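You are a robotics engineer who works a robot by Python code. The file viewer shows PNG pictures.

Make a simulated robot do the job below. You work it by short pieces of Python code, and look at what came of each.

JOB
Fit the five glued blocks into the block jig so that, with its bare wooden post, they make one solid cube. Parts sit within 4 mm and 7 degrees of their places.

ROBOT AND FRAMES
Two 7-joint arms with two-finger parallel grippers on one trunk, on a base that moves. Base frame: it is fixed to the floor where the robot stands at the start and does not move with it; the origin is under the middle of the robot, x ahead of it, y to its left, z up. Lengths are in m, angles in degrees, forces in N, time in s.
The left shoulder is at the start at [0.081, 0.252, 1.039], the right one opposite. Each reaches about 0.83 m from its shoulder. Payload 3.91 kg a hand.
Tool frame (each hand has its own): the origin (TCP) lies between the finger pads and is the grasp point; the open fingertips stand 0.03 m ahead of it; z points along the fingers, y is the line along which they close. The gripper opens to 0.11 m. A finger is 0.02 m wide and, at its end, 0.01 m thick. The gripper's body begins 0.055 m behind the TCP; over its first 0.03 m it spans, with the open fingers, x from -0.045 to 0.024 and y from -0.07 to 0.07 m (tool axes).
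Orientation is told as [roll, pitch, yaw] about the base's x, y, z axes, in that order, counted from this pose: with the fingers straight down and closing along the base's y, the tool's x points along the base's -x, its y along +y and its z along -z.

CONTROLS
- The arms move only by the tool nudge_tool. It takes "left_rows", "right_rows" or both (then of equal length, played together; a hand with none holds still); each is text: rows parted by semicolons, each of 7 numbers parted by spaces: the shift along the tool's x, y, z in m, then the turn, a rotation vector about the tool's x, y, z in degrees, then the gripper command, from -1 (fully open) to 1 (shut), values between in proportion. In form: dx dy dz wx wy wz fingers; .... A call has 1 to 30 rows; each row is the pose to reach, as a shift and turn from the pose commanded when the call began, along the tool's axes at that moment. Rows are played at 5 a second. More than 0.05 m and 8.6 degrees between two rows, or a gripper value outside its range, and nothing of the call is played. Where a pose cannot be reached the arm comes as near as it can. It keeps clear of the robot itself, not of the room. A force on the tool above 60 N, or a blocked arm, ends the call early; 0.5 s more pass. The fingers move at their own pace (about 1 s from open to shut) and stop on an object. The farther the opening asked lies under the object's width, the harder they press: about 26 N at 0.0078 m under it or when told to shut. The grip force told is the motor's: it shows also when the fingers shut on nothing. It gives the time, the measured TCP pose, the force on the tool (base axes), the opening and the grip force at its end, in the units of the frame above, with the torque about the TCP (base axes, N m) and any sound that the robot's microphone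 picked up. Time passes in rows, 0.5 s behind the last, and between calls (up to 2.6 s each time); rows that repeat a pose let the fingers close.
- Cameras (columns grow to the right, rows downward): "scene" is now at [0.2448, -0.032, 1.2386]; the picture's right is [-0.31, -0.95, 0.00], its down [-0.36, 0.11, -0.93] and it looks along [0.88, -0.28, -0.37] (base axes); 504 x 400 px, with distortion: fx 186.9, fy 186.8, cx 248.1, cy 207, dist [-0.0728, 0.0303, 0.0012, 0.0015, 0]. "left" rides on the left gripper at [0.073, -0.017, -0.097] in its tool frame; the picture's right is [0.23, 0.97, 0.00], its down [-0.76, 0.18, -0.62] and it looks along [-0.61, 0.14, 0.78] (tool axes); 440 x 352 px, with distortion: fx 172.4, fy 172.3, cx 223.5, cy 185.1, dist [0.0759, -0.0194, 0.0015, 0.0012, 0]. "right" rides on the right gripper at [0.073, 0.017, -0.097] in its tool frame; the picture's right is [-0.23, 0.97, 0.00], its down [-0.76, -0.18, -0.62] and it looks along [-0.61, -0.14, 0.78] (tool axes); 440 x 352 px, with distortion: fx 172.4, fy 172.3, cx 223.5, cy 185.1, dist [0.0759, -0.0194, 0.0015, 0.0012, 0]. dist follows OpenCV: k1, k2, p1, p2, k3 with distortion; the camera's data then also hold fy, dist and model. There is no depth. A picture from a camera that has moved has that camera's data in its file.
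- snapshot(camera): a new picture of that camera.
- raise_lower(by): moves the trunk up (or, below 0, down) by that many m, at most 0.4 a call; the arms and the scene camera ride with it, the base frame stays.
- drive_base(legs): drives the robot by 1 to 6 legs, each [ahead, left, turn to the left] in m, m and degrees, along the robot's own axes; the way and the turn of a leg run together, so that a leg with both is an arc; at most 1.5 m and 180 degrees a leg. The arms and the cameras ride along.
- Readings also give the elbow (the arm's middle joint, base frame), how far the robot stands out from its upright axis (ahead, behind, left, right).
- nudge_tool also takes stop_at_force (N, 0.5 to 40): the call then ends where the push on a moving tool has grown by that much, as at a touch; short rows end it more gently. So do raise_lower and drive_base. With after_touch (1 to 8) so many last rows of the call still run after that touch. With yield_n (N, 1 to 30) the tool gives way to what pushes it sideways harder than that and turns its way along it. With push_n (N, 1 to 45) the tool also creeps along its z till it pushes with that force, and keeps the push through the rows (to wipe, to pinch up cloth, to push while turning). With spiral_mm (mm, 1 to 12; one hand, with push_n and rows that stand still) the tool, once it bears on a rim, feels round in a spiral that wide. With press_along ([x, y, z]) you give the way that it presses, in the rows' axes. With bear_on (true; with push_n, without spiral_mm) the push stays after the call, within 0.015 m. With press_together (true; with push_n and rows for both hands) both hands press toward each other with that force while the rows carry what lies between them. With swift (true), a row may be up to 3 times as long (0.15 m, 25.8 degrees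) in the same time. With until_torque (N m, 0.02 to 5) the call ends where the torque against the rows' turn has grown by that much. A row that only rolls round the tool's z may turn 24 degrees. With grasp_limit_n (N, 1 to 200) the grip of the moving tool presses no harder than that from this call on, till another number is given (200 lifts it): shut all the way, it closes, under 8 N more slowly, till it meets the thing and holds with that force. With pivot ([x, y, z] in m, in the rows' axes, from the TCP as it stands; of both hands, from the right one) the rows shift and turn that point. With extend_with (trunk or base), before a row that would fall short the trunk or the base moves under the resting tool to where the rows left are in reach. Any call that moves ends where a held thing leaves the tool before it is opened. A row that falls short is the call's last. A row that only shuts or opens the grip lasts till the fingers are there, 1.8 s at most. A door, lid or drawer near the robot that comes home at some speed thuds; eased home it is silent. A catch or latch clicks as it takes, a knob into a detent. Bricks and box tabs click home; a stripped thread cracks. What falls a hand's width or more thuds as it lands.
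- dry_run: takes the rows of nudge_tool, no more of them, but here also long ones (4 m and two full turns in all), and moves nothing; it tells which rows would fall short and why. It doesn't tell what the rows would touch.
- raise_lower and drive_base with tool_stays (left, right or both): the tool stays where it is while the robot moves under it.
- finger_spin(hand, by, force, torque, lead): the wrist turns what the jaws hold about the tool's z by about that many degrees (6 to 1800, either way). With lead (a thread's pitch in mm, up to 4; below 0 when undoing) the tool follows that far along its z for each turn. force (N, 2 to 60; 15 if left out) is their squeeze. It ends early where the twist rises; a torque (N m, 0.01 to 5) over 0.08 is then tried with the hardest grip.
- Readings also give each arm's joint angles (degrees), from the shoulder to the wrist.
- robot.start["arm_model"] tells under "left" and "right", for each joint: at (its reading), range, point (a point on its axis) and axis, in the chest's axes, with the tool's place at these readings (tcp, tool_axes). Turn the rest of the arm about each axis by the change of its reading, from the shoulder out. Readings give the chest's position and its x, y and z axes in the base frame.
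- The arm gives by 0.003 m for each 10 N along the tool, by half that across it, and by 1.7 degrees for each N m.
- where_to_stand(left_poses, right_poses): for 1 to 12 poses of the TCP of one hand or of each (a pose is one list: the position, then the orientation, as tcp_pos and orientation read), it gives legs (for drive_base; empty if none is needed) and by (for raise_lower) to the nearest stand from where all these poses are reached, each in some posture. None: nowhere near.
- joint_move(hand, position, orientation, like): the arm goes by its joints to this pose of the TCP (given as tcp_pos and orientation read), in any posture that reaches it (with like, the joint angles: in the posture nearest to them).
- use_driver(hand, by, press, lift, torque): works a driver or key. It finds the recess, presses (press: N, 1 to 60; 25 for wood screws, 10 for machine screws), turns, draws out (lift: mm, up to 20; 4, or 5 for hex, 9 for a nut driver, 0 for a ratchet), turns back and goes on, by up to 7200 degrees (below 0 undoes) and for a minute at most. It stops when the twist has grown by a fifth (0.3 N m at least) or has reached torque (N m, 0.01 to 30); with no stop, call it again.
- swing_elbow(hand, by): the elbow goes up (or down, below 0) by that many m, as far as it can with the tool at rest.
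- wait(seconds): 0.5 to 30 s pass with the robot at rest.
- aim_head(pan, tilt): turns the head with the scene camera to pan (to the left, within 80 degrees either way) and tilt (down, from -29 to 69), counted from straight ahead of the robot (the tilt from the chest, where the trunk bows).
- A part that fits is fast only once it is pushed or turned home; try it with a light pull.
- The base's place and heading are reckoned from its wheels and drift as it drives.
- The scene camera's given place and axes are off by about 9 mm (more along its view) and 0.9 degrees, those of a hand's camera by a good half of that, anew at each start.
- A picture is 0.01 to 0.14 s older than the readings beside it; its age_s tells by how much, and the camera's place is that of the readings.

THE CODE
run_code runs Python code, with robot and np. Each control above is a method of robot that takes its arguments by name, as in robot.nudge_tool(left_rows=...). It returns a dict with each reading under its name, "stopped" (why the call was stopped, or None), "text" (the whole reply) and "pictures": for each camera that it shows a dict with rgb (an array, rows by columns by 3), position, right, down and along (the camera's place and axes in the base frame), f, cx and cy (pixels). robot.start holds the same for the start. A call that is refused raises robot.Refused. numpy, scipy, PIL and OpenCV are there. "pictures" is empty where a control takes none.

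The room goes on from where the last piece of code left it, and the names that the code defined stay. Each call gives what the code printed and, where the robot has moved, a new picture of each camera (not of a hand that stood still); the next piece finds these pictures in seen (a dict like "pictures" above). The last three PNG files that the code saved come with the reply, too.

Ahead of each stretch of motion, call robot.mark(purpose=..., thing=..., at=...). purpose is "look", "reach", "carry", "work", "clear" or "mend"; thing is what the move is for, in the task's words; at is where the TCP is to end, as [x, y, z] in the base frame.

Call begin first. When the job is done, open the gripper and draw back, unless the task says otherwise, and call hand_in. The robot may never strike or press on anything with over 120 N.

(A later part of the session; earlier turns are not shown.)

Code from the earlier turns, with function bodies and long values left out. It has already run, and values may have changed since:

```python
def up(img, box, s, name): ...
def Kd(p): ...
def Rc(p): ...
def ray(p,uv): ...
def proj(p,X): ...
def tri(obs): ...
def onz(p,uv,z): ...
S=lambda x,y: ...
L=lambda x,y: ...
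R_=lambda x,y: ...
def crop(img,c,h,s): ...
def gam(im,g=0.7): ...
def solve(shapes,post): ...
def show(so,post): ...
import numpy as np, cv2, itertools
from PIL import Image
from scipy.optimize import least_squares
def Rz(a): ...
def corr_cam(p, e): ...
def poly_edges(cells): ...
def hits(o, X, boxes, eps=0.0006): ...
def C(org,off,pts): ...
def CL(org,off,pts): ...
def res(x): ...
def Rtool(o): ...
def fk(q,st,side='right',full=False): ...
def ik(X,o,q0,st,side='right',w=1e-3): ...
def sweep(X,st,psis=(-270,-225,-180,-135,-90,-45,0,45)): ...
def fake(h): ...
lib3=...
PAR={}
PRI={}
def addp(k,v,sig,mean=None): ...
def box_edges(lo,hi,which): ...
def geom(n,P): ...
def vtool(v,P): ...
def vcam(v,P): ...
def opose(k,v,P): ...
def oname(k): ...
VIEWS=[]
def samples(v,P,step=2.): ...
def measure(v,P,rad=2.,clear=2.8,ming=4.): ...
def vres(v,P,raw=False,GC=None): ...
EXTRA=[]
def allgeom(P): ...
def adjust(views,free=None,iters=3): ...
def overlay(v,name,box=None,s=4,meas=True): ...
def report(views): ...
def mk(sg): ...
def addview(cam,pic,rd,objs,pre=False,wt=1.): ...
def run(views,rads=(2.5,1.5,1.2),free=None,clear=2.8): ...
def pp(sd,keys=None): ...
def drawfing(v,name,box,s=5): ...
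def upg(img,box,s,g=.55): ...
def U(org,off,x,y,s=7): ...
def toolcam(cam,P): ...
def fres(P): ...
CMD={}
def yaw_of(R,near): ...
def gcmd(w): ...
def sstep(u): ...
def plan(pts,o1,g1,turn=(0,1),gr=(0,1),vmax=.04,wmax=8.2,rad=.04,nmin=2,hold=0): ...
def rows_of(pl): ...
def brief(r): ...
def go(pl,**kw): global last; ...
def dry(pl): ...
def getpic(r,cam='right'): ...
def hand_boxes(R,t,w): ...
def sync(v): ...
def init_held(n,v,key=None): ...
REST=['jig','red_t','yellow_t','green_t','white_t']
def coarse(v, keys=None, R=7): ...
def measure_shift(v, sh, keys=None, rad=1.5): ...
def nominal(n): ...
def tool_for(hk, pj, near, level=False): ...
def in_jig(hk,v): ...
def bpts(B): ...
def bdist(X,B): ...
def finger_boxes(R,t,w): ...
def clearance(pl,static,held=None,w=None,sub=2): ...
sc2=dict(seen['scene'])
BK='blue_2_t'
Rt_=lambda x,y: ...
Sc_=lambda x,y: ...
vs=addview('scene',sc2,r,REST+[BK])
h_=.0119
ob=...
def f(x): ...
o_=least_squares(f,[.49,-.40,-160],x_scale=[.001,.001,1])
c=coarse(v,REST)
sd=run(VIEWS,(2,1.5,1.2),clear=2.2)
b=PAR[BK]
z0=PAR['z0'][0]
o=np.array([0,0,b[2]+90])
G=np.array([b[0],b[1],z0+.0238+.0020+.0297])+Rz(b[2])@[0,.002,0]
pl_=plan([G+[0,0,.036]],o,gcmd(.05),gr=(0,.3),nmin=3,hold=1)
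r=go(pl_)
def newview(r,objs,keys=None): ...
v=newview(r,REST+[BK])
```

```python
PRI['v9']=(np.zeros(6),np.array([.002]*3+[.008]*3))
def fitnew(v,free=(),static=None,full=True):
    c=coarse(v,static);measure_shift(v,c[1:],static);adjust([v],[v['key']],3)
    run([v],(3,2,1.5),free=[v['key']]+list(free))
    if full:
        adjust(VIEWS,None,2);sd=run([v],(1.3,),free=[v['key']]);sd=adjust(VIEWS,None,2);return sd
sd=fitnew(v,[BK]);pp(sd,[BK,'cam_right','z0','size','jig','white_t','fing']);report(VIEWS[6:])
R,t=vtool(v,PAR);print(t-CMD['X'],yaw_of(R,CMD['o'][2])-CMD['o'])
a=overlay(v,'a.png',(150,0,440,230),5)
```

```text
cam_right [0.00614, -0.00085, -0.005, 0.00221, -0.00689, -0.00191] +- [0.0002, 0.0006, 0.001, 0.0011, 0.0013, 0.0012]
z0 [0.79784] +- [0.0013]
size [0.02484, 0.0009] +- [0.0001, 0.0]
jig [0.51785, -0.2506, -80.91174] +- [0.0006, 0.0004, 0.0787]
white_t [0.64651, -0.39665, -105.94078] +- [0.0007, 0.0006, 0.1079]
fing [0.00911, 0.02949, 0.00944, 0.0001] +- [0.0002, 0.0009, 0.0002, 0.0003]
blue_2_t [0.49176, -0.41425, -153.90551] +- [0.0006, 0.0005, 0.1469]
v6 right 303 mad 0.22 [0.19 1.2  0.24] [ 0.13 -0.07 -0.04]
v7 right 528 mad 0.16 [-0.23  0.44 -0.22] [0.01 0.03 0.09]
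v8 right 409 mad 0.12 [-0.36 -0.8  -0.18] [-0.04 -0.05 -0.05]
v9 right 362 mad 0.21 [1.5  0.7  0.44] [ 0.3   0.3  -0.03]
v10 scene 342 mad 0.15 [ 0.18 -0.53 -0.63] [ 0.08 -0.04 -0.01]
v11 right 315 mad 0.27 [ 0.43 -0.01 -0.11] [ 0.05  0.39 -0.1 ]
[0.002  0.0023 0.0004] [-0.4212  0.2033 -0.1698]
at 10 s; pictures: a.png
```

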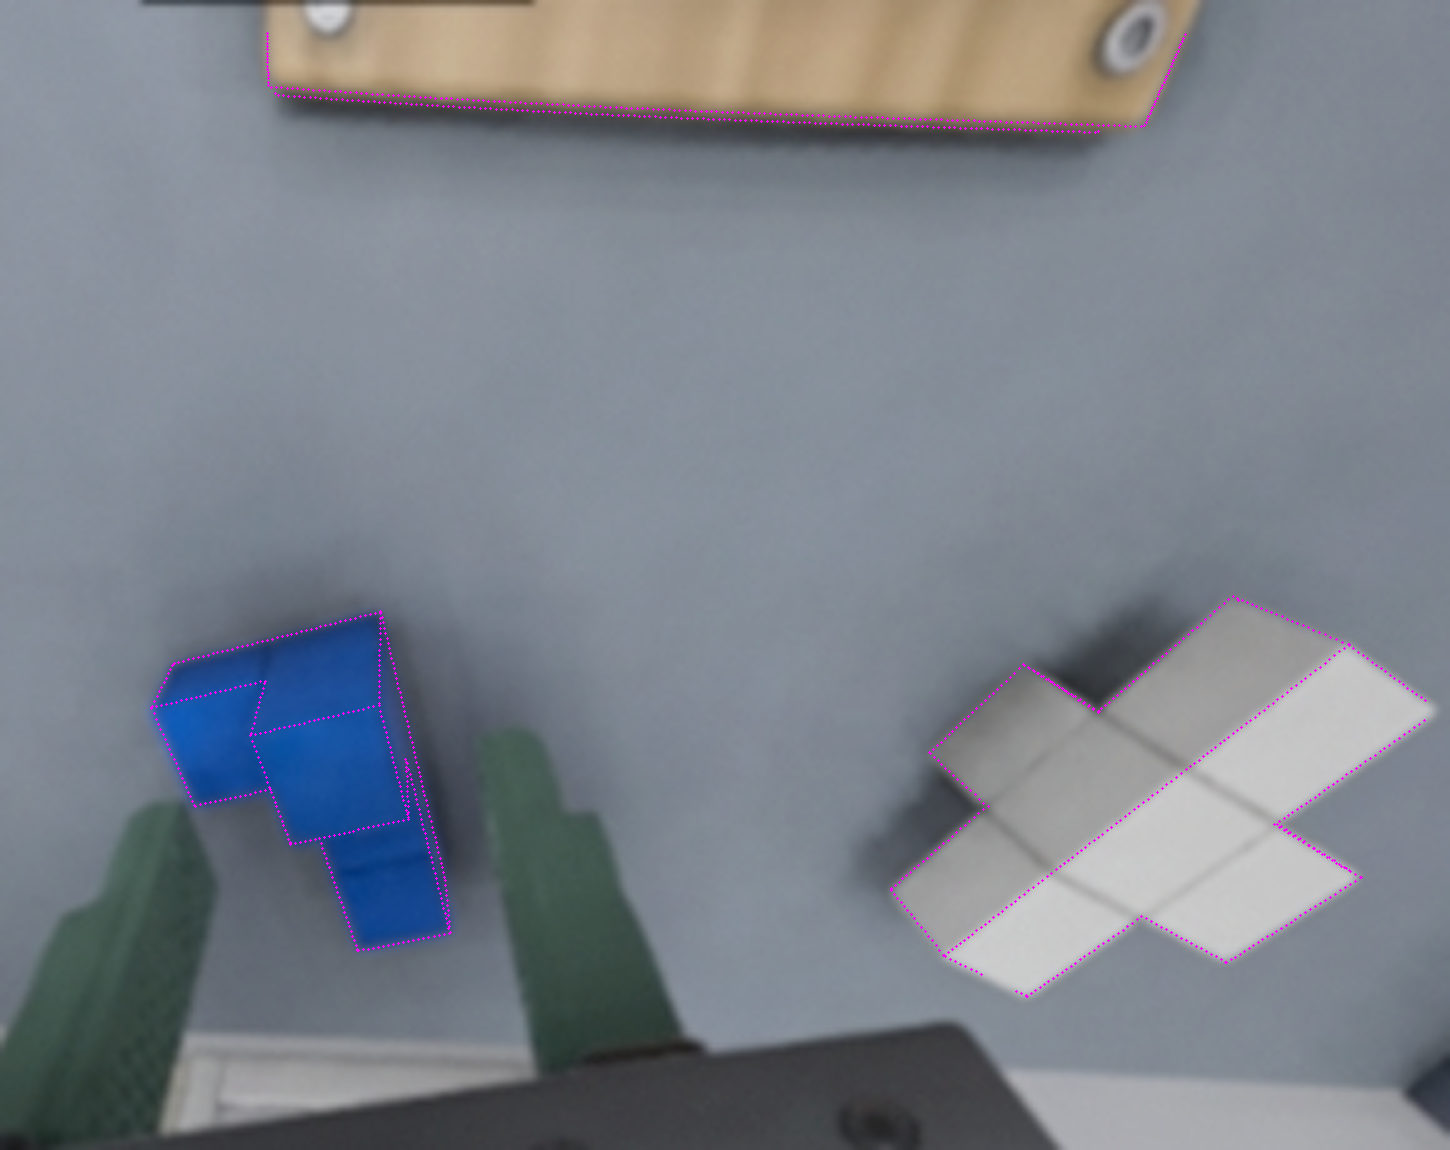

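```python
import copy
PAR0=copy.deepcopy(PAR)
_vcam0=vcam
def intr(q,cam,P):
    k='in_'+cam
    if k in P:
        e=P[k];q['f']=q['f']*(1+e[0]);q['fy']=q['fy']*(1+e[0]+e[1]);q['cx']=q['cx']+e[2]*100;q['cy']=q['cy']+e[3]*100;q['dist']=np.array(q['dist'])+[e[4],e[5],0,0,0]
    return q
def vcam(v,P): return intr(_vcam0(v,P),v['cam'],P)
_tc0=toolcam
def toolcam(cam,P): return intr(_tc0(cam,P),cam,P)
src=lib3[lib3.index('def adjust'):lib3.index('def overlay')].replace("'cam_'+v['cam'],","'cam_'+v['cam'],'in_'+v['cam'],")
exec(src)
EXTRA[:]=[(fres,['cam_left','cam_right','fing','screw','in_left','in_right'])]
def cost(): return sum(np.log1p((vres(v,PAR)/1.5)**2).sum() for v in VIEWS)/sum(len(vres(v,PAR)) for v in VIEWS)
sd=run(VIEWS,(2,1.3),clear=2.2);print('base',cost());report(VIEWS[6:])
for c in('right','left','scene'): addp('in_'+c,np.zeros(6),[.01,.002,.015,.015,.01,.004])
sd=run(VIEWS,(2,1.3),clear=2.2);print('intr',cost());pp(sd,['in_right','in_left','in_scene','cam_right','z0','size','jig','jigdim']);report(VIEWS[6:])
```

```text
base 0.17112036114578286
v6 right 306 mad 0.23 [0.16 1.24 0.21] [ 0.11 -0.08 -0.04]
v7 right 537 mad 0.17 [-0.2   0.37 -0.25] [0.04 0.04 0.1 ]
v8 right 422 mad 0.13 [-0.36 -0.77 -0.21] [-0.04 -0.06 -0.06]
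v9 right 362 mad 0.21 [1.48 0.72 0.51] [ 0.3   0.31 -0.04]
v10 scene 344 mad 0.16 [ 0.2  -0.51 -0.61] [ 0.07 -0.04 -0.01]
v11 right 321 mad 0.26 [ 0.41 -0.   -0.05] [ 0.06  0.4  -0.09]
intr 0.16382793726919379
cam_right [0.00558, -0.00058, -0.00603, 0.00018, -0.00628, -0.00269] +- [0.0003, 0.0006, 0.0011, 0.0016, 0.0016, 0.0013]
z0 [0.79757] +- [0.0013]
size [0.02475, 0.0008] +- [0.0001, 0.0001]
jigdim [0.06454, 0.01094, 0.03969, 0.04603, 0.00954, 0.00041, 0.05039] +- [0.0001, 0.0001, 0.0001, 0.0001, 0.0001, 0.0001, 0.0003]
jig [0.51732, -0.25039, -80.83428] +- [0.0006, 0.0004, 0.0871]
in_right [0.00448, -0.00224, -0.00694, 0.00853, 0.00482, -0.00117] +- [0.002, 0.0008, 0.0019, 0.0028, 0.0023, 0.0011]
in_left [0.00465, -0.00074, -0.00378, 0.00277, 0.0024, -0.00043] +- [0.0031, 0.0014, 0.0055, 0.0037, 0.0039, 0.0013]
in_scene [0.00611, -0.00294, -0.00537, -0.00649, 0.00296, 0.00069] +- [0.0031, 0.0014, 0.0042, 0.0062, 0.0019, 0.0008]
v6 right 307 mad 0.22 [0.21 0.62 0.43] [ 0.07 -0.1  -0.07]
v7 right 535 mad 0.16 [-0.11  0.63 -0.28] [0.01 0.08 0.13]
v8 right 419 mad 0.13 [-0.25 -0.38 -0.59] [-0.05 -0.07 -0.05]
v9 right 365 mad 0.20 [1.11 0.78 0.11] [0.39 0.25 0.01]
v10 scene 336 mad 0.16 [ 0.08 -0.55 -0.21] [ 0.04 -0.02 -0.03]
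v11 right 320 mad 0.23 [ 0.26  0.22 -0.5 ] [ 0.09  0.37 -0.07]
at 10 s; pictures: none, as the robot has not moved
```

```python
src=lib3[lib3.index('def samples'):lib3.index('def vres')]
src=src.replace("ok=(ca[:,2]>.02)&(cb[:,2]>.02)&(np.hypot(ca[:,0],ca[:,1])<1.9*ca[:,2])&(np.hypot(cb[:,0],cb[:,1])<1.9*cb[:,2])","ok=(ca[:,2]>.01)&(cb[:,2]>.01)")
src=src.replace("Lp=np.linalg.norm(proj(cam,A)-proj(cam,B),axis=1)","Lp=np.minimum(400,cam['f']*np.linalg.norm(ca[:,:2]/np.maximum(ca[:,2:],.01)-cb[:,:2]/np.maximum(cb[:,2:],.01),axis=1))")
src=src.replace("vis=~hits(o,X,boxes,.0002)","cx=(X-o)@Rc(cam)\n        vis=(np.hypot(cx[:,0],cx[:,1])<1.7*cx[:,2])&~hits(o,X,boxes,.0002)")
src=src.replace("keep=np.ones(len(uv),bool)","keep=np.ones(len(uv),bool)\n        if d['k']=='jig': keep&=~((d['ei']<24)&(d['ei']%2==1))&~((d['ei']>=24)&(d['ei']%3==1))\n        else: keep&=np.array([EDG[oname(d['k'])][i][3]==1 for i in d['ei']])")
src=src.replace("        from scipy.ndimage","        prof=np.maximum(prof,1);mu=prof.mean(1,keepdims=True)+8;prof=mu/GAM*((prof+8)/mu)**GAM\n        from scipy.ndimage")
measure_src=src;exec(src)
for c in('right','left','scene'): addp('in_'+c,np.zeros(6),[.002,.0003,.003,.003,.002,.001])
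for GAM in(1.0,1.6,2.2):
    sd=run(VIEWS,(2,1.3),clear=2.2);print('gam',GAM,cost());pp(sd,['cam_right','z0','size','jig','jigdim',BK]);report(VIEWS[7:])
```

```text
gam 1.0 0.16643210543881198
cam_right [0.00573, -0.00079, -0.00539, 0.00181, -0.0064, -0.00245] +- [0.0002, 0.0006, 0.0011, 0.0014, 0.0014, 0.0012]
z0 [0.79788] +- [0.0013]
size [0.02479, 0.00085] +- [0.0001, 0.0]
jigdim [0.06465, 0.0109, 0.03973, 0.04609, 0.0095, 0.00042, 0.05033] +- [0.0001, 0.0001, 0.0001, 0.0001, 0.0001, 0.0001, 0.0002]
jig [0.51759, -0.25041, -80.85787] +- [0.0006, 0.0004, 0.0818]
blue_2_t [0.49189, -0.41378, -153.75386] +- [0.0006, 0.0005, 0.1502]
v7 right 536 mad 0.17 [-0.14  0.44 -0.2 ] [0.02 0.06 0.13]
v8 right 419 mad 0.14 [-0.35 -0.59 -0.19] [-0.06 -0.06 -0.06]
v9 right 361 mad 0.19 [1.29 0.78 0.32] [ 0.35  0.25 -0.  ]
v10 scene 337 mad 0.16 [ 0.08 -0.53 -0.23] [ 0.06 -0.03 -0.03]
v11 right 319 mad 0.24 [ 0.4   0.15 -0.22] [ 0.08  0.37 -0.08]
gam 1.6 0.13979723459965776
cam_right [0.00587, -0.00101, -0.00567, -0.00073, -0.00615, -0.0011] +- [0.0002, 0.0006, 0.0011, 0.0014, 0.0014, 0.0012]
z0 [0.79778] +- [0.0013]
size [0.02495, 0.00082] +- [0.0001, 0.0]
jigdim [0.06463, 0.01116, 0.0399, 0.04609, 0.00946, 0.00057, 0.05013] +- [0.0001, 0.0001, 0.0001, 0.0001, 0.0001, 0.0001, 0.0002]
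jig [0.51826, -0.25051, -80.91523] +- [0.0006, 0.0004, 0.0814]
blue_2_t [0.49214, -0.41424, -153.95511] +- [0.0006, 0.0005, 0.1483]
v7 right 534 mad 0.15 [-0.08  0.34 -0.18] [0.01 0.04 0.08]
v8 right 421 mad 0.13 [-0.08 -0.71 -0.33] [-0.06 -0.07 -0.11]
v9 right 367 mad 0.17 [1.25 1.   0.69] [ 0.23  0.04 -0.  ]
v10 scene 341 mad 0.12 [ 0.   -0.29 -0.29] [ 0.04 -0.02 -0.03]
v11 right 318 mad 0.21 [0.37 0.09 0.13] [ 0.08  0.19 -0.06]
gam 2.2 0.1528399591094103
cam_right [0.00606, -0.00124, -0.0057, -0.00297, -0.00571, 0.00014] +- [0.0002, 0.0006, 0.0011, 0.0014, 0.0014, 0.0012]
z0 [0.79777] +- [0.0013]
size [0.02508, 0.00077] +- [0.0001, 0.0]
jigdim [0.06461, 0.0113, 0.04005, 0.04608, 0.00941, 0.00072, 0.05002] +- [0.0001, 0.0001, 0.0001, 0.0001, 0.0001, 0.0001, 0.0002]
jig [0.51885, -0.25066, -80.97881] +- [0.0006, 0.0004, 0.0815]
blue_2_t [0.49234, -0.41468, -153.96949] +- [0.0006, 0.0005, 0.1502]
v7 right 528 mad 0.14 [-0.04  0.23 -0.16] [-0.01  0.05  0.04]
v8 right 413 mad 0.14 [ 0.13 -0.85 -0.43] [-0.06 -0.06 -0.15]
v9 right 365 mad 0.17 [1.29 1.3  1.18] [ 0.05 -0.1  -0.02]
v10 scene 339 mad 0.14 [-0.04 -0.07 -0.28] [ 0.02 -0.01 -0.03]
v11 right 313 mad 0.20 [ 0.35 -0.02  0.43] [ 0.07  0.03 -0.04]
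at 10 s; pictures: none, as the robot has not moved
```

```python
GAM=1.8
sd=run(VIEWS,(1.3,),clear=2.2);pp(sd,['z0','size','jig',BK])
sync(v)
b=PAR[BK];z0=PAR['z0'][0]
o=np.array([0,0,b[2]+90]);G=np.array([b[0],b[1],z0+.0242+.0018+.0297])+Rz(b[2])@[0,.002,0]
pl_=plan([G],o,gcmd(.044),vmax=.02,turn=(0,.5),vend=.006)
pl_+=[(G,o,1.),(G,o,1.)]
print(len(pl_),G)
r=go(pl_)
v=newview(r,REST+['blue_2_h']);init_held('blue_2',v)
```

```text
z0 [0.79773] +- [0.0013]
size [0.025, 0.0008] +- [0.0001, 0.0]
jig [0.51849, -0.2506, -80.94127] +- [0.0006, 0.0004, 0.0814]
blue_2_t [0.49223, -0.41442, -153.92648] +- [0.0006, 0.0005, 0.1483]
sync [1.99 2.39 0.77] [-0.18  0.11 -0.12]
6 [ 0.4931 -0.4162  0.8534]
t 12.0 stopped None tcp [0.4916, -0.4162, 0.8549] [0.0, -0.2, -63.7] F [0.0, -0.7, 5.8] T [-0.04, 0.06, -0.01] w 0.0239 26.4
  q [75.6, 112.4, -55.1, 116.2, -79.7, 73.4, -88.6] elbow [0.215, -0.5259, 1.1286] chest [0.0607, 0.0229, 1.0505]
  > right_mean force: [-0.25, -0.04, 5.25]
  > right joints allow a turn about the tool's z of: [300.0, -80.0]
  meas-cmd mm [-1.5  0.   1.5] [ 0.   -0.2   0.23]
at 12 s; pictures: scene, right
```

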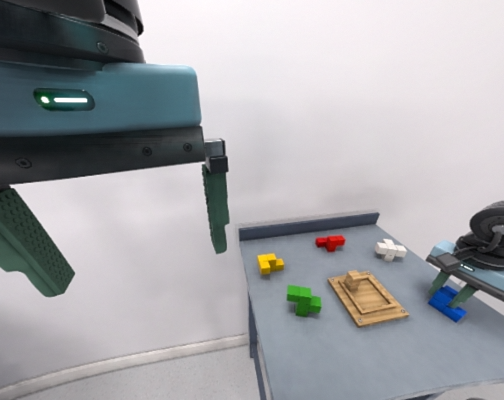

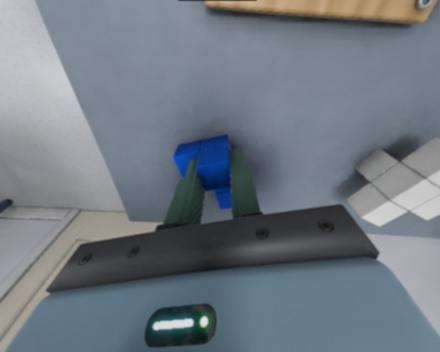

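```python
vg=v;HK='blue_2_h'
sd=fitnew(v,[HK]);pp(sd,[HK,'z0','cam_right']);report([v]);print(vtool(v,PAR)[1])
pl_=plan([CMD['X']+[0,0,.014]],CMD['o'],1.,nmin=2,hold=2)
r=go(pl_)
v=newview(r,REST+['blue_3_h']);addp('blue_3_h',PAR[HK],[.003]*3+[2,3,2])
sd=fitnew(v,['blue_3_h']);pp(sd,[HK,'blue_3_h','z0']);report([v]);print(vtool(v,PAR)[1])
Image.fromarray(np.hstack([overlay(vg,None,(165,120,265,220),7),overlay(v,None,(165,120,265,220),7)])).save('a.png')
```

```text
cam_right [0.00613, -0.00108, -0.0058, -0.00204, -0.00715, -0.00105] +- [0.0002, 0.0006, 0.001, 0.0013, 0.0014, 0.0012]
z0 [0.79753] +- [0.0012]
blue_2_h [-0.00179, -0.0001, -0.05638, 0.56044, 0.23029, -90.18681] +- [0.0005, 0.0003, 0.0011, 0.1721, 0.2221, 0.149]
v12 right 217 mad 0.16 [0.48 0.33 0.15] [ 0.06  0.28 -0.05]
[ 0.492  -0.416   0.8554]
t 13.1 stopped None tcp [0.4915, -0.4168, 0.8665] [0.1, -0.1, -63.7] F [-0.2, 0.9, -0.8] T [0.01, -0.02, -0.03] w 0.0239 25.6
  q [76.0, 112.9, -53.6, 116.1, -78.5, 74.9, -89.0] elbow [0.2136, -0.5277, 1.1305] chest [0.061, 0.0227, 1.0504]
  > right_mean force: [0.58, -0.21, -0.32]
  > right joints allow a turn about the tool's z of: [290.0, -80.0]
  meas-cmd mm [-1.6 -0.6 -0.9] [ 0.1  -0.1   0.23]
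z0 [0.79743] +- [0.0011]
blue_2_h [-0.00196, -8e-05, -0.05617, 0.52822, 0.20678, -90.19698] +- [0.0005, 0.0003, 0.001, 0.1713, 0.2216, 0.1483]
blue_3_h [-0.00175, -0.0004, -0.05694, -1.15461, 0.39243, -90.33536] +- [0.0005, 0.0003, 0.001, 0.1631, 0.2698, 0.1532]
v13 right 257 mad 0.22 [0.4  0.47 0.43] [ 0.08  0.18 -0.  ]
[ 0.4926 -0.4162  0.8668]
at 13 s; pictures: scene, right, a.png
```

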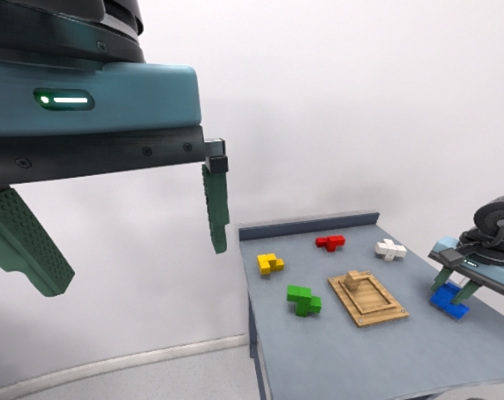

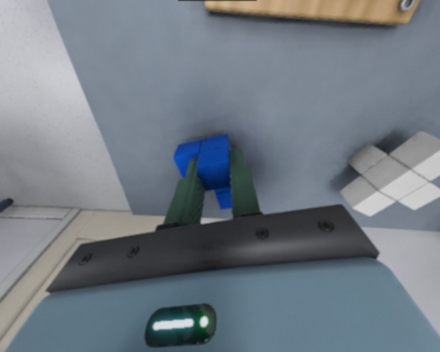

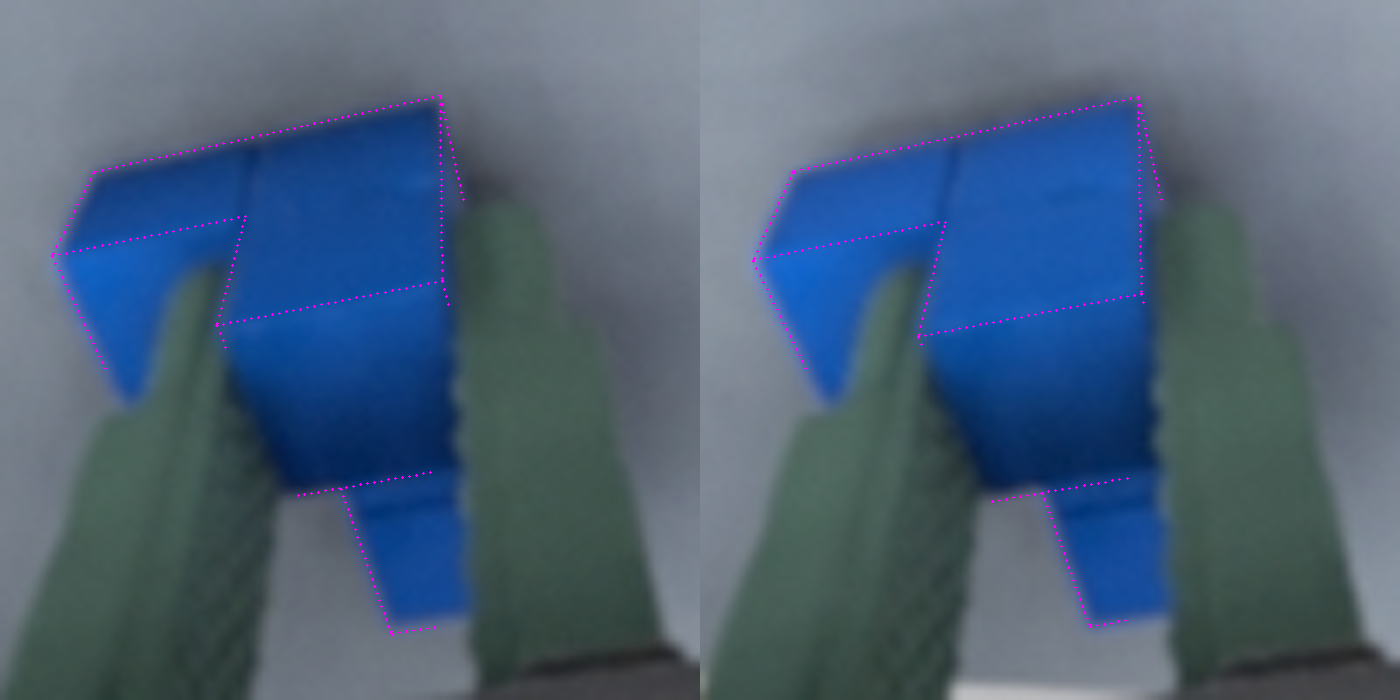

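```python
def bluemask(im):
    f=(im.astype(float)/255)**1.8;return np.clip(((f[...,2]-f[...,0])/(f.sum(2)+.01)-.1)/.5,0,1)
def shift(a,b,box):
    x0,y0,x1,y1=box;A=a[y0:y1,x0:x1].astype(np.float32);B=b[y0:y1,x0:x1].astype(np.float32)
    M=np.eye(2,3,dtype=np.float32);cc,M=cv2.findTransformECC(A,B,M,cv2.MOTION_TRANSLATION,(3,100,1e-6),None,1);return np.round(M[:,2],2),round(cc,3)
p3=robot.snapshot(camera='right')['pictures']['right']
for nm,bx in(('short arm',(168,135,192,175)),('corner',(200,128,238,150)),('long end',(210,195,236,214))):
    print(nm,shift(bluemask(vg['pic']['rgb']),bluemask(v['pic']['rgb']),bx),shift(bluemask(v['pic']['rgb']),bluemask(p3['rgb']),bx),shift(bluemask(VIEWS[8]['pic']['rgb']),bluemask(v['pic']['rgb']),bx))
```

```text
short arm (array([ 0.03, -0.29], dtype=float32), 0.999) (array([0.01, 0.01], dtype=float32), 1.0) (array([-0.34, -0.15], dtype=float32), 0.984)
corner (array([ 0.06, -0.63], dtype=float32), 0.998) (array([-0.01,  0.02], dtype=float32), 1.0) (array([-0.29, -1.03], dtype=float32), 0.995)
long end (array([ 0.1 , -0.12], dtype=float32), 0.998) (array([0.02, 0.01], dtype=float32), 1.0) (array([-0.13,  0.53], dtype=float32), 0.997)
at 13 s; pictures: none, as the robot has not moved
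```

```python
def on_table(hk,v,sz=.0002):
    def f(P):
        R,t=opose(hk,v,P);return np.array([(t[2]-P['z0'][0])/sz,R[2,0]/.002,R[2,1]/.002])
    EXTRA.append((f,[hk,v['key'],'z0']))
def tie(k1,k2,s=(.0004,.0002,.0004,.3,.5,.2)):
    EXTRA.append((lambda P:(P[k1]-P[k2])/np.array(s),[k1,k2]))
def square(hk,y,yaw):
    mu,sg=PRI[hk];mu=mu.copy();sg=sg.copy();mu[1]=y;sg[1]=.0002;mu[3]=0;sg[3]=.15;mu[5]=yaw;sg[5]=.15;PRI[hk]=(mu,sg)
on_table('blue_h',VIEWS[8]);on_table('blue_2_h',vg);tie('blue_2_h','blue_3_h')
for k in('blue_h','blue_2_h','blue_3_h'):square(k,0,-90)
sd=run(VIEWS,(1.3,),clear=2.2);pp(sd,['blue_h','blue_2_h','blue_3_h','z0','cam_right','jig','fing']);report(VIEWS[7:])
HK='blue_3_h'
pj=nominal('blue')+[.004,0,.017,0,0,0]
X,o=tool_for(HK,pj,-171,level=True);print(X,o)
Xs=CMD['X'];Rj,tj=opose('jig',None,PAR)
pl_=plan([Xs+[0,0,.028],X+Rj@[.03,0,.012],X],o,1.,turn=(.03,.84),rad=.03,hold=1,wmax=7)
clearance(pl_,REST,HK,.0239)
Xf,of=tool_for(HK,nominal('blue'),-171,level=True)
robot.mark(purpose="carry",thing="blue block",at=np.round(Xf,4).tolist())
r=go(pl_)
v=newview(r,REST+['blue_4_h']);addp('blue_4_h',PAR[HK],[.003]*3+[2,3,2])
```

```text
cam_right [0.00607, -0.00123, -0.00697, -0.00448, -0.00584, -0.00216] +- [0.0002, 0.0005, 0.0008, 0.0011, 0.0011, 0.001]
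z0 [0.79844] +- [0.001]
jig [0.51786, -0.25044, -80.87544] +- [0.0005, 0.0004, 0.0691]
fing [0.0092, 0.02989, 0.00962, 0.00076] +- [0.0002, 0.0008, 0.0002, 0.0003]
blue_h [-0.00073, -9e-05, -0.05771, -0.55447, 0.22107, -90.11651] +- [0.0004, 0.0001, 0.0009, 0.0819, 0.1178, 0.1046]
blue_2_h [-0.00212, -0.0001, -0.05633, 0.10317, 0.15596, -90.10199] +- [0.0004, 0.0001, 0.0009, 0.0824, 0.1116, 0.0958]
blue_3_h [-0.0021, -3e-05, -0.056, -0.36714, 0.36839, -90.11334] +- [0.0004, 0.0001, 0.0009, 0.1041, 0.1895, 0.0966]
v7 right 529 mad 0.14 [ 0.04  0.31 -0.17] [0.01 0.04 0.06]
v8 right 423 mad 0.15 [ 0.14 -0.78 -0.31] [-0.11 -0.09 -0.16]
v9 right 371 mad 0.17 [0.77 0.88 0.87] [ 0.18 -0.04 -0.03]
v10 scene 340 mad 0.14 [-0.07 -0.22 -0.29] [ 0.03 -0.02 -0.03]
v11 right 315 mad 0.20 [-0.02 -0.24  0.19] [ 0.1   0.11 -0.06]
v12 right 313 mad 0.25 [ 0.34 -0.03 -0.25] [ 0.15  0.18 -0.02]
v13 right 342 mad 0.23 [0.34 0.37 0.48] [0.14 0.22 0.01]
[ 0.545  -0.2754  0.8826] [   0.        0.     -170.7621]
clearance mm (piece|fingers): 78.5j|85.7j 80.1j|90.3j 80.1j|94.1j 72.5j|89.8j 62.1j|83.0j 52.4j|76.3j 43.9j|70.2j 36.8j|65.0j 31.8j|60.9j 29.2j|57.9j 23.4j|53.3j 20.1j|49.8j 19.5j|47.3j 19.2j|45.7j 18.6j|44.9j 17.5j|43.7j 12.4j|33.0j 7.5j|22.8j 4.7j|19.9j 4.7j|19.9j
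t 17.3 stopped None tcp [0.544, -0.2753, 0.8826] [0.1, 0.0, -170.5] F [-0.3, -0.3, -1.3] T [-0.01, 0.01, 0.02] w 0.0235 25.6
  q [73.5, 79.5, -28.8, 116.4, -92.3, 103.9, 42.4] elbow [0.3356, -0.4906, 1.0014] chest [0.0601, 0.0222, 1.0517]
  > right joints allow a turn about the tool's z of: [130.0, -210.0]
  meas-cmd mm [-1.   0.1 -0. ] [0.1  0.   0.26]
at 17 s; pictures: scene, right
```

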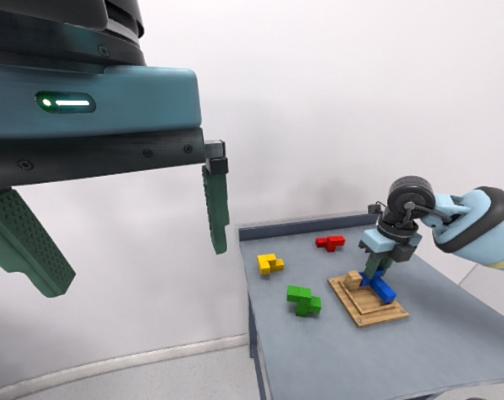

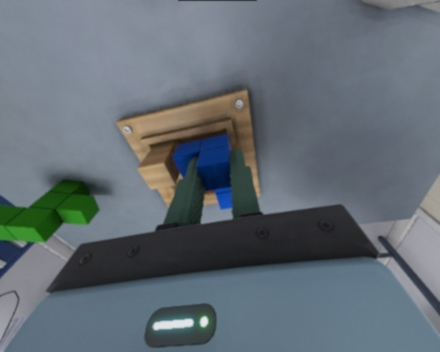

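```python
for nm,bx in(('short arm',(168,135,192,175)),('corner',(200,128,238,150)),('long end',(210,195,236,214))):
    print(nm,shift(bluemask(VIEWS[13]['pic']['rgb']),bluemask(v['pic']['rgb']),bx))
HK='blue_4_h';square(HK,0,-90);tie('blue_3_h',HK)
sd=fitnew(v,[HK]);sd=run(VIEWS,(1.3,),clear=2.2);pp(sd,[HK,'z0','cam_right','jig','jigdim','postoff','size','in_right']);report(VIEWS[7:])
print('in jig',in_jig(HK,v));R,t=vtool(v,PAR);print(t-CMD['X'],yaw_of(R,CMD['o'][2])-CMD['o'])
a=overlay(v,'a.png',(105,75,275,225),8);up(gam(v['pic']['rgb'],.8),(105,75,275,225),8,'b.png')
```

```text
short arm (array([ 0.13, -0.05], dtype=float32), 0.989)
corner (array([-0.65,  0.4 ], dtype=float32), 0.985)
long end (array([ 0.56, -0.05], dtype=float32), 0.993)
cam_right [0.00596, -0.00133, -0.00683, -0.00347, -0.00527, -0.00239] +- [0.0002, 0.0005, 0.0008, 0.001, 0.001, 0.0009]
z0 [0.79885] +- [0.0009]
size [0.02498, 0.00091] +- [0.0, 0.0]
jigdim [0.0645, 0.01098, 0.03991, 0.046, 0.00942, 0.00087, 0.05009] +- [0.0001, 0.0001, 0.0001, 0.0001, 0.0001, 0.0001, 0.0001]
postoff [-0.00026, 5e-05] +- [0.0001, 0.0001]
jig [0.5176, -0.25037, -80.83723] +- [0.0003, 0.0003, 0.0639]
in_right [0.00362, -0.0004, -0.00175, 0.00472, 0.00154, 6e-05] +- [0.0011, 0.0003, 0.0012, 0.0015, 0.0011, 0.0005]
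blue_4_h [-0.00215, -3e-05, -0.05587, -0.25715, 0.21811, -90.07494] +- [0.0003, 0.0001, 0.0009, 0.0942, 0.1988, 0.0995]
v7 right 529 mad 0.14 [ 0.05  0.33 -0.36] [0.03 0.03 0.06]
v8 right 421 mad 0.14 [ 0.17 -0.74 -0.23] [-0.13 -0.06 -0.15]
v9 right 372 mad 0.18 [0.63 0.8  0.85] [ 0.18 -0.01 -0.04]
v10 scene 336 mad 0.14 [-0.05 -0.22 -0.32] [ 0.03 -0.01 -0.03]
v11 right 317 mad 0.22 [-0.13 -0.27  0.2 ] [ 0.09  0.13 -0.07]
v12 right 307 mad 0.24 [ 0.24 -0.06 -0.1 ] [ 0.11  0.21 -0.03]
v13 right 323 mad 0.23 [0.25 0.33 0.52] [0.12 0.23 0.  ]
v14 right 526 mad 0.23 [ 0.28 -0.01  0.3 ] [-0.1  -0.02 -0.  ]
in jig [   0.0288    0.0245    0.0165   -0.3535    0.4177 -179.6674]
[-0.0009  0.0003 -0.0004] [0.1997 0.0961 0.3331]
at 17 s; pictures: a.png, b.png
```

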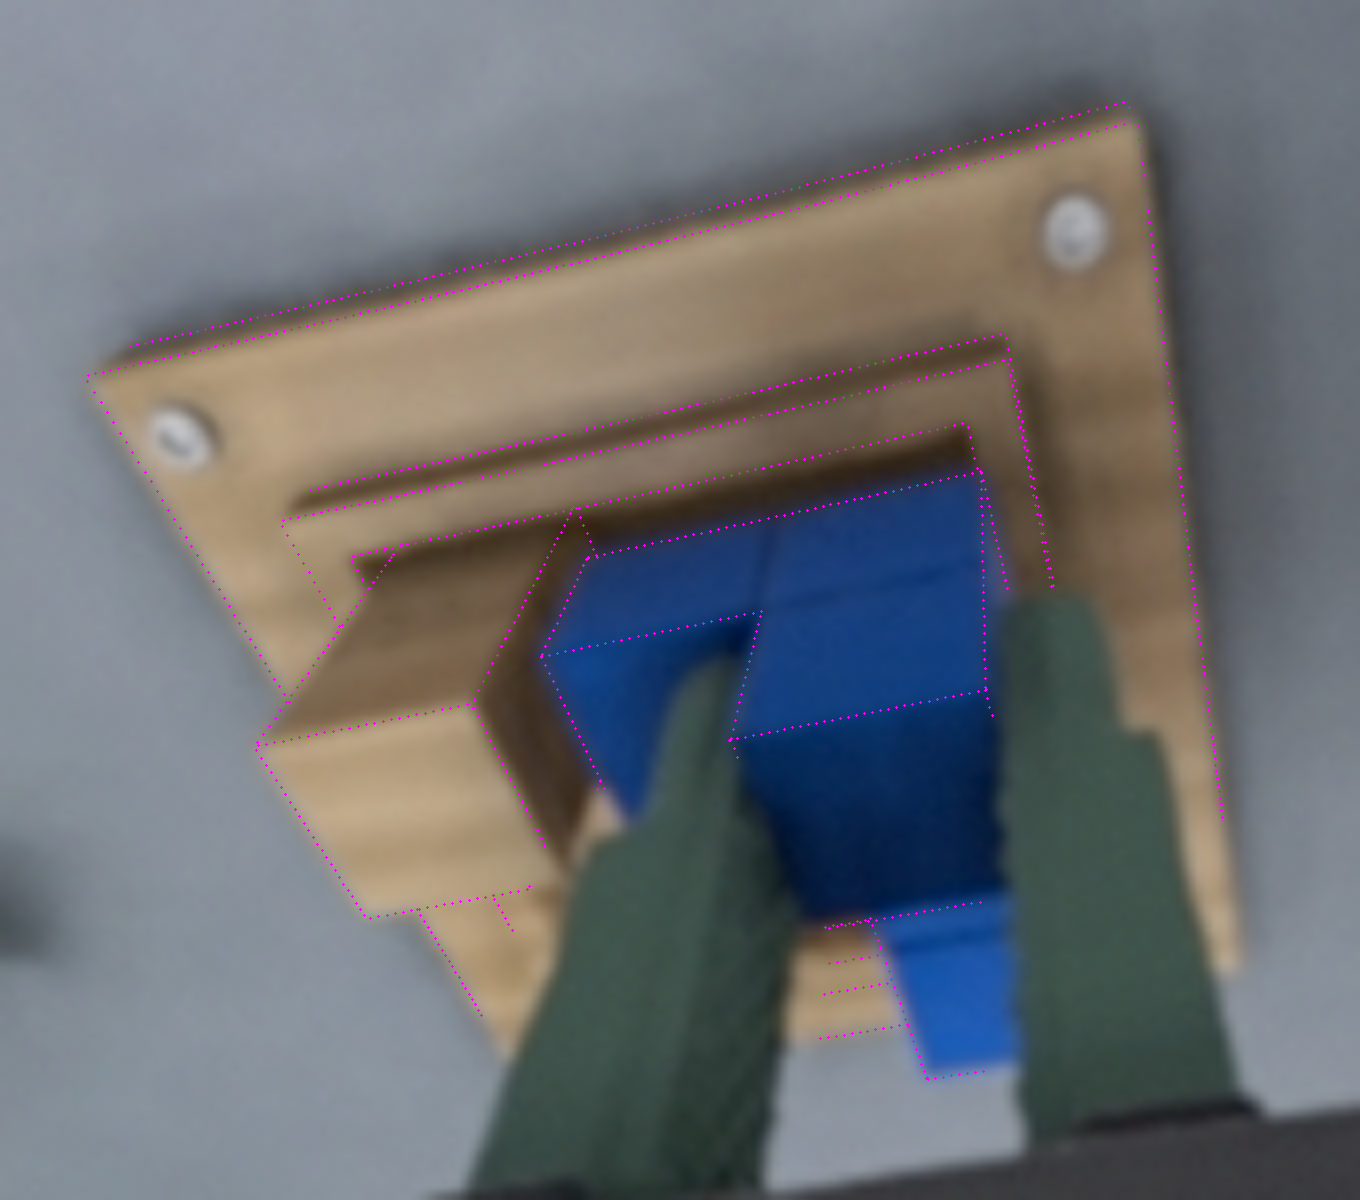

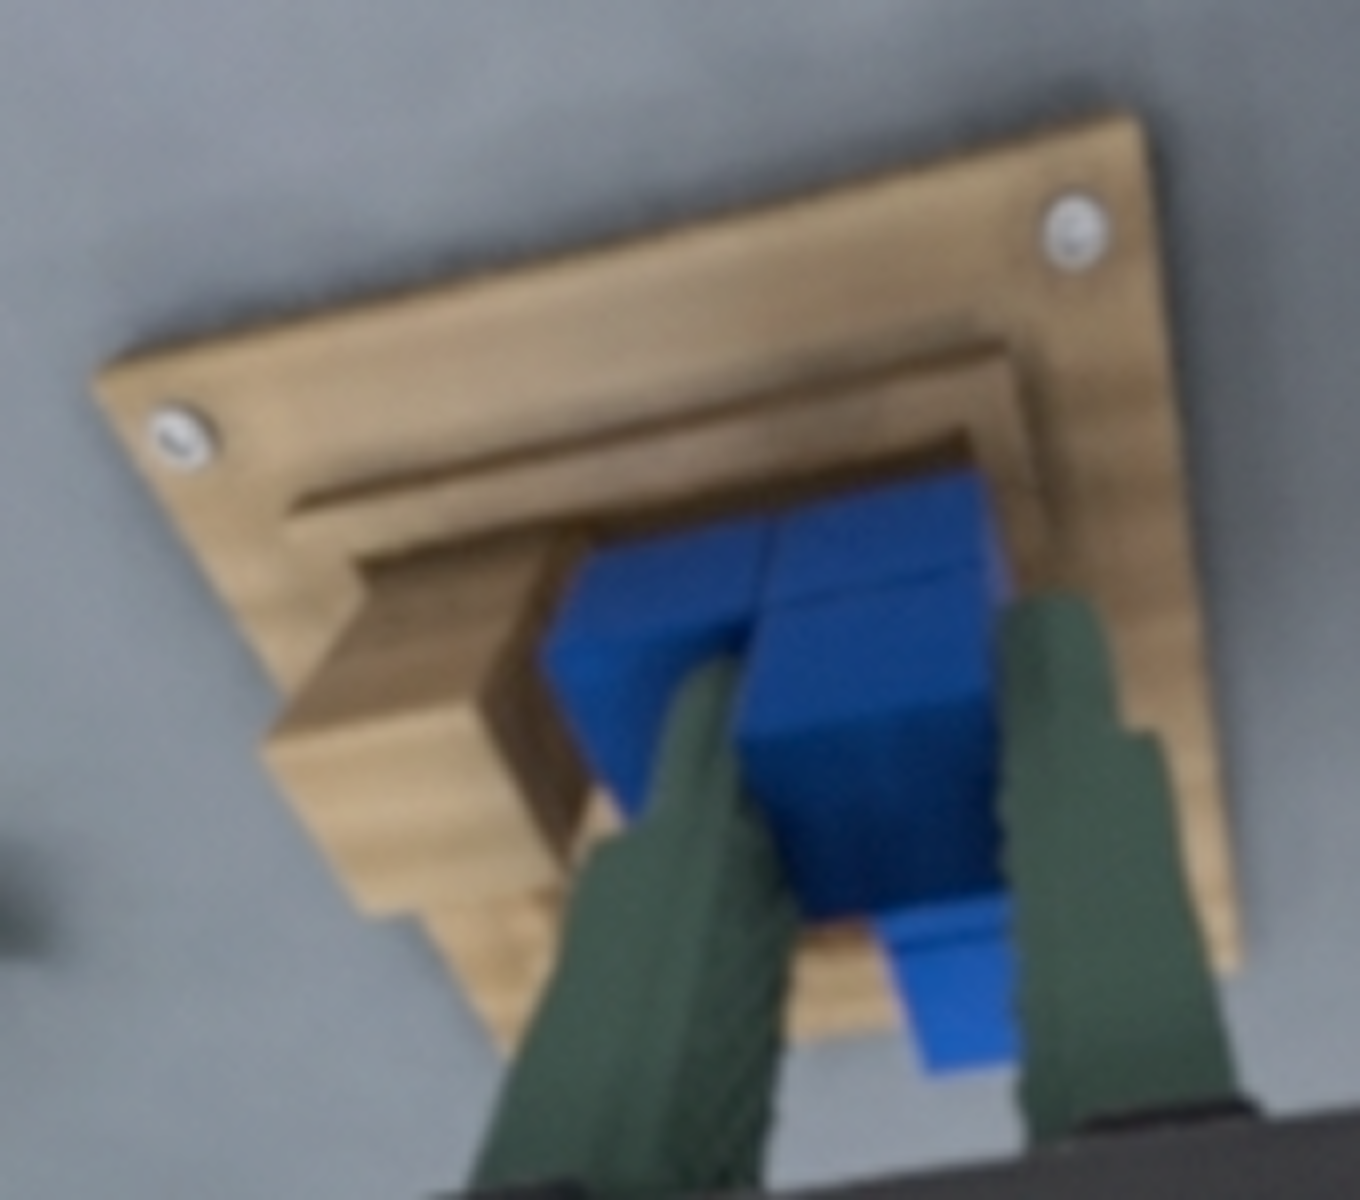

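```python
def delta_to(hk,v,pj):
    # commanded pose that takes the held piece from where the picture shows it to pj (yaw and position only)
    Rj,tj=opose('jig',v,PAR);R,t=opose(hk,v,PAR);Rt,tt=vtool(v,PAR);cur=in_jig(hk,v)
    dy=(pj[5]-cur[5]+180)%360-180
    new_t=(tj+Rj@np.array(pj[:3]))+Rz(dy)@(tt-t)
    return CMD['X']+(new_t-tt),CMD['o']+[0,0,dy]
def descend(X,o,zs,g=None):
    g=CMD['g'] if g is None else g
    return [(X+[0,0,z],o.copy(),g) for z in zs]
X,o=delta_to(HK,v,nominal('blue')+[.0004,0,0,0,0,0]);print(X,o,X-CMD['X'])
pl_=descend(X,o,[.0135,.011,.0085,.006,.0035,.0015,0,-.0008,-.0008])
r=go(pl_,stop_at_force=6)
v=newview(r,REST+[HK])
sd=fitnew(v,[]);print('in jig',in_jig(HK,v));report([v])
a=overlay(v,'a.png',(95,70,275,225),7)
```

```text
[ 0.545  -0.2719  0.8661] [   0.        0.     -171.0947] [-0.      0.0035 -0.0165]
t 19.2 stopped None tcp [0.5434, -0.2723, 0.8665] [0.0, -0.1, -171.0] F [0.7, -0.7, 4.2] T [0.06, 0.19, -0.06] w 0.0235 25.9
  q [71.8, 79.1, -29.6, 116.4, -93.6, 101.9, 43.1] elbow [0.3363, -0.4905, 0.9945] chest [0.0598, 0.0223, 1.0517]
  > right joints allow a turn about the tool's z of: [130.0, -210.0]
  meas-cmd mm [-1.6 -0.4  1.2] [ 0.   -0.1   0.09]
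in jig [  0.0257   0.0248   0.001   -0.2083   0.3317 179.7539]
v15 right 506 mad 0.23 [0.48 0.38 0.57] [-0.08 -0.02  0.01]
at 19 s; pictures: scene, right, a.png
```

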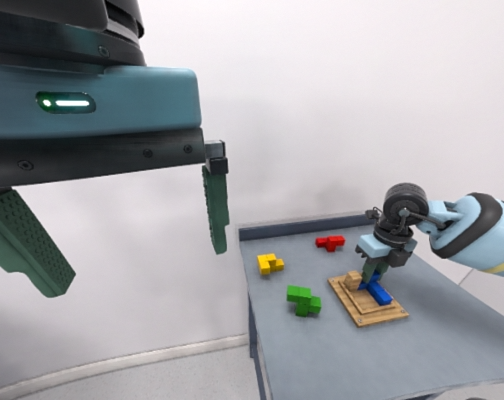

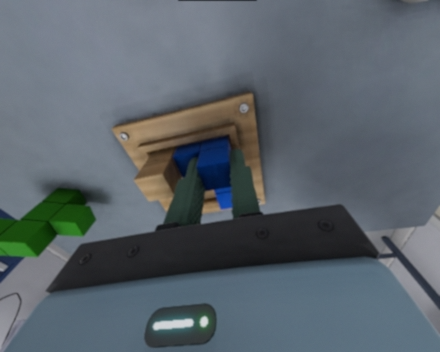

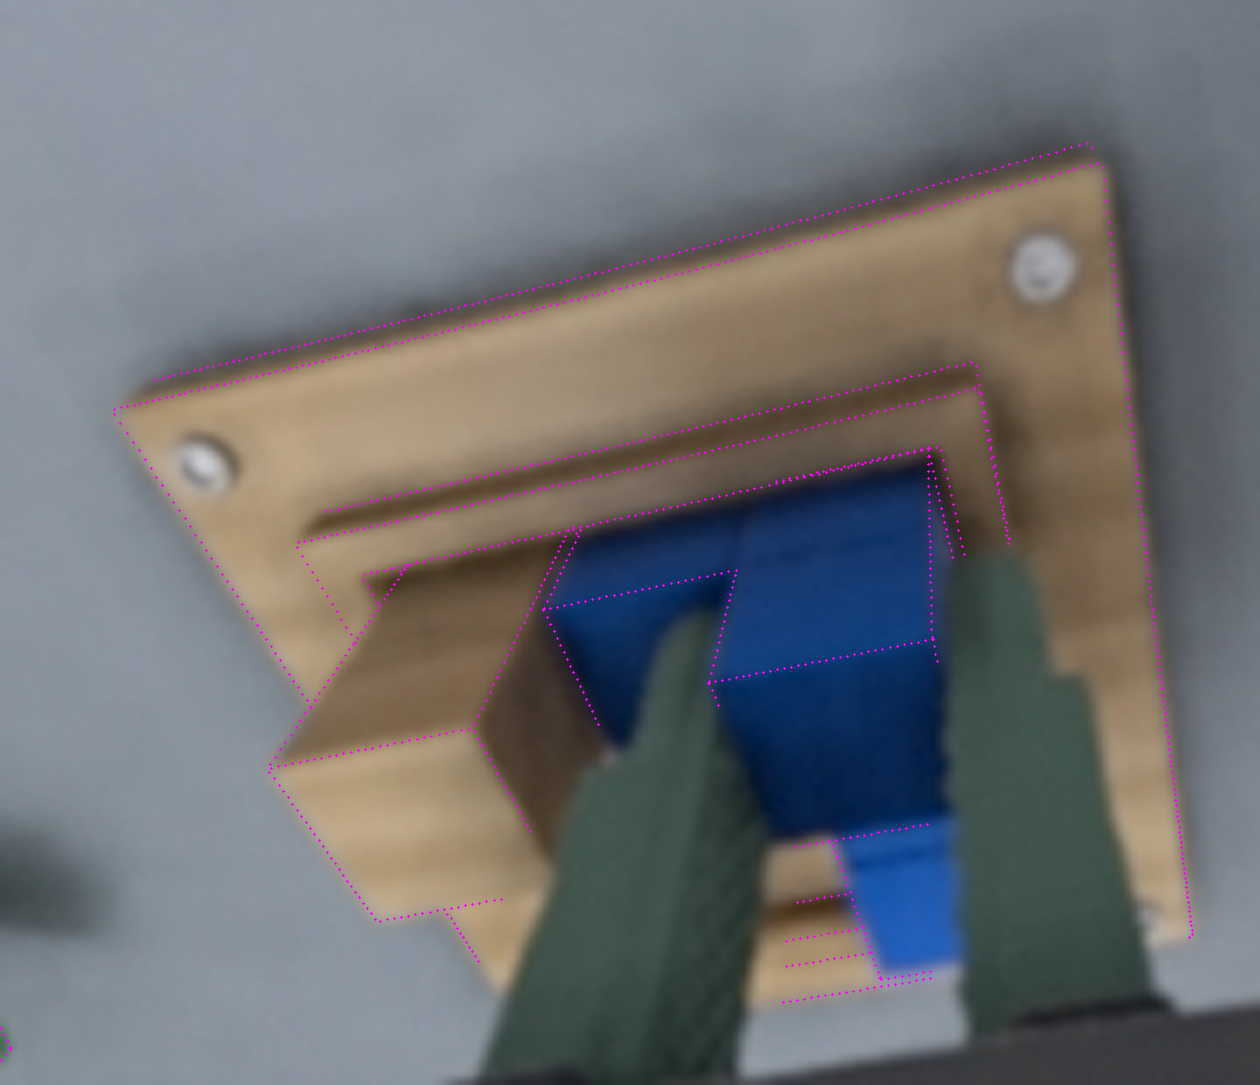

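```python
vb=v
cs_=vcam(VIEWS[4],PAR);z0=PAR['z0'][0]
up(VIEWS[4]['pic']['rgb'],(0,190,400,400),3,'a.png')
for uv in((10,398),(100,366),(200,352),(246,346)): print('floor/wall',uv,onz(cs_,uv,0))
for uv in((241,240),(300,233),(376,223)): print('ledge foot',onz(cs_,uv,z0))
cl_=vcam(VIEWS[1],PAR)
for uv in((230,132),(330,138),(410,143)): print('wall L',onz(cl_,uv,0))
print('ledge top',tri([(cs_,(239.5,228)),(cl_,(217,223))]))
```

```text
floor/wall (10, 398) [0.593  1.1868 0.    ]
floor/wall (100, 366) [0.6715 0.8551 0.    ]
floor/wall (200, 352) [0.7286 0.3209 0.    ]
floor/wall (246, 346) [0.7564 0.0575 0.    ]
ledge foot [0.7526 0.0621 0.7989]
ledge foot [ 0.7864 -0.157   0.7989]
ledge foot [ 0.8406 -0.4858  0.7989]
wall L [0.7516 0.1462 0.    ]
wall L [0.6409 0.8765 0.    ]
wall L [0.5594 1.4544 0.    ]
ledge top (array([0.7264, 0.065 , 0.8715]), [array([-0.2, -0.3]), array([-0.1, -0.4])])
at 19 s; pictures: a.png
```

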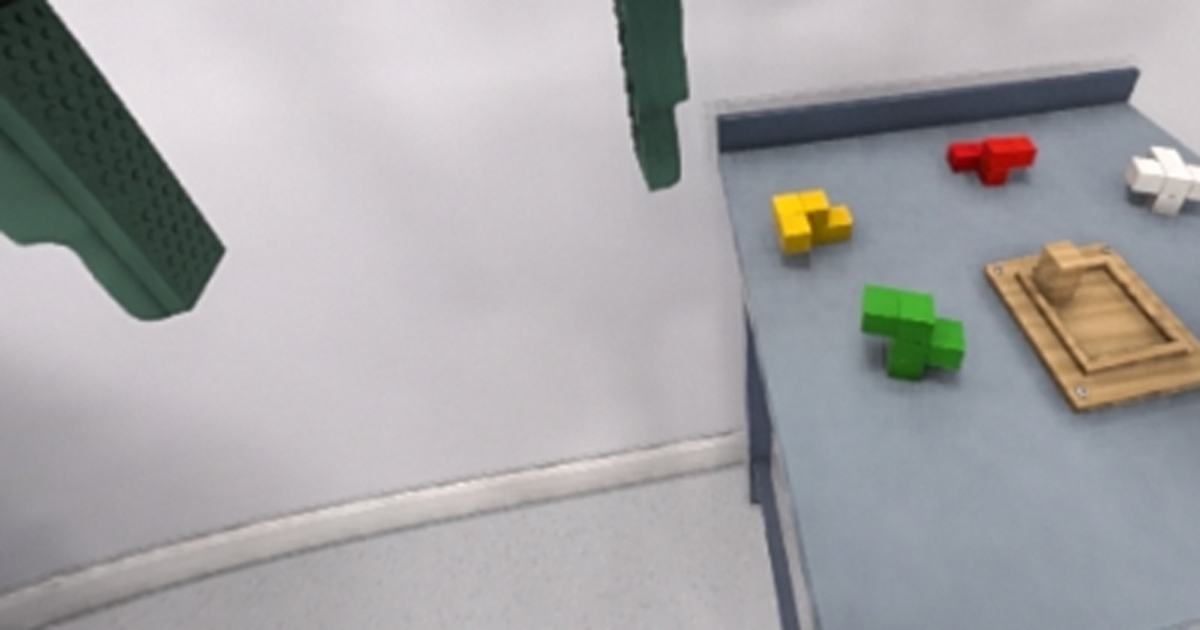

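```python
c=toolcam('right',PAR)
def onx(c,uv,x):
    o,d=ray(c,uv);return o+d*(x-o[0])/d[0]
for uv in((46,291),(380,258),(8,348),(438,335),(80,243),(343,205)): print(uv,onx(c,uv,.024))
up(gam(seen['scene']['rgb']),(340,165,504,330),7,'a.png')
print(PAR['red_t'])
```

```text
(46, 291) [ 0.024  -0.0522 -0.0747]
(380, 258) [ 0.024   0.0534 -0.0758]
(8, 348) [ 0.024  -0.0511 -0.0895]
(438, 335) [ 0.024   0.0535 -0.0911]
(80, 243) [ 0.024  -0.0532 -0.0559]
(343, 205) [ 0.024   0.0543 -0.0566]
[  0.6944  -0.2328 -86.5828]
at 19 s; pictures: a.png
```

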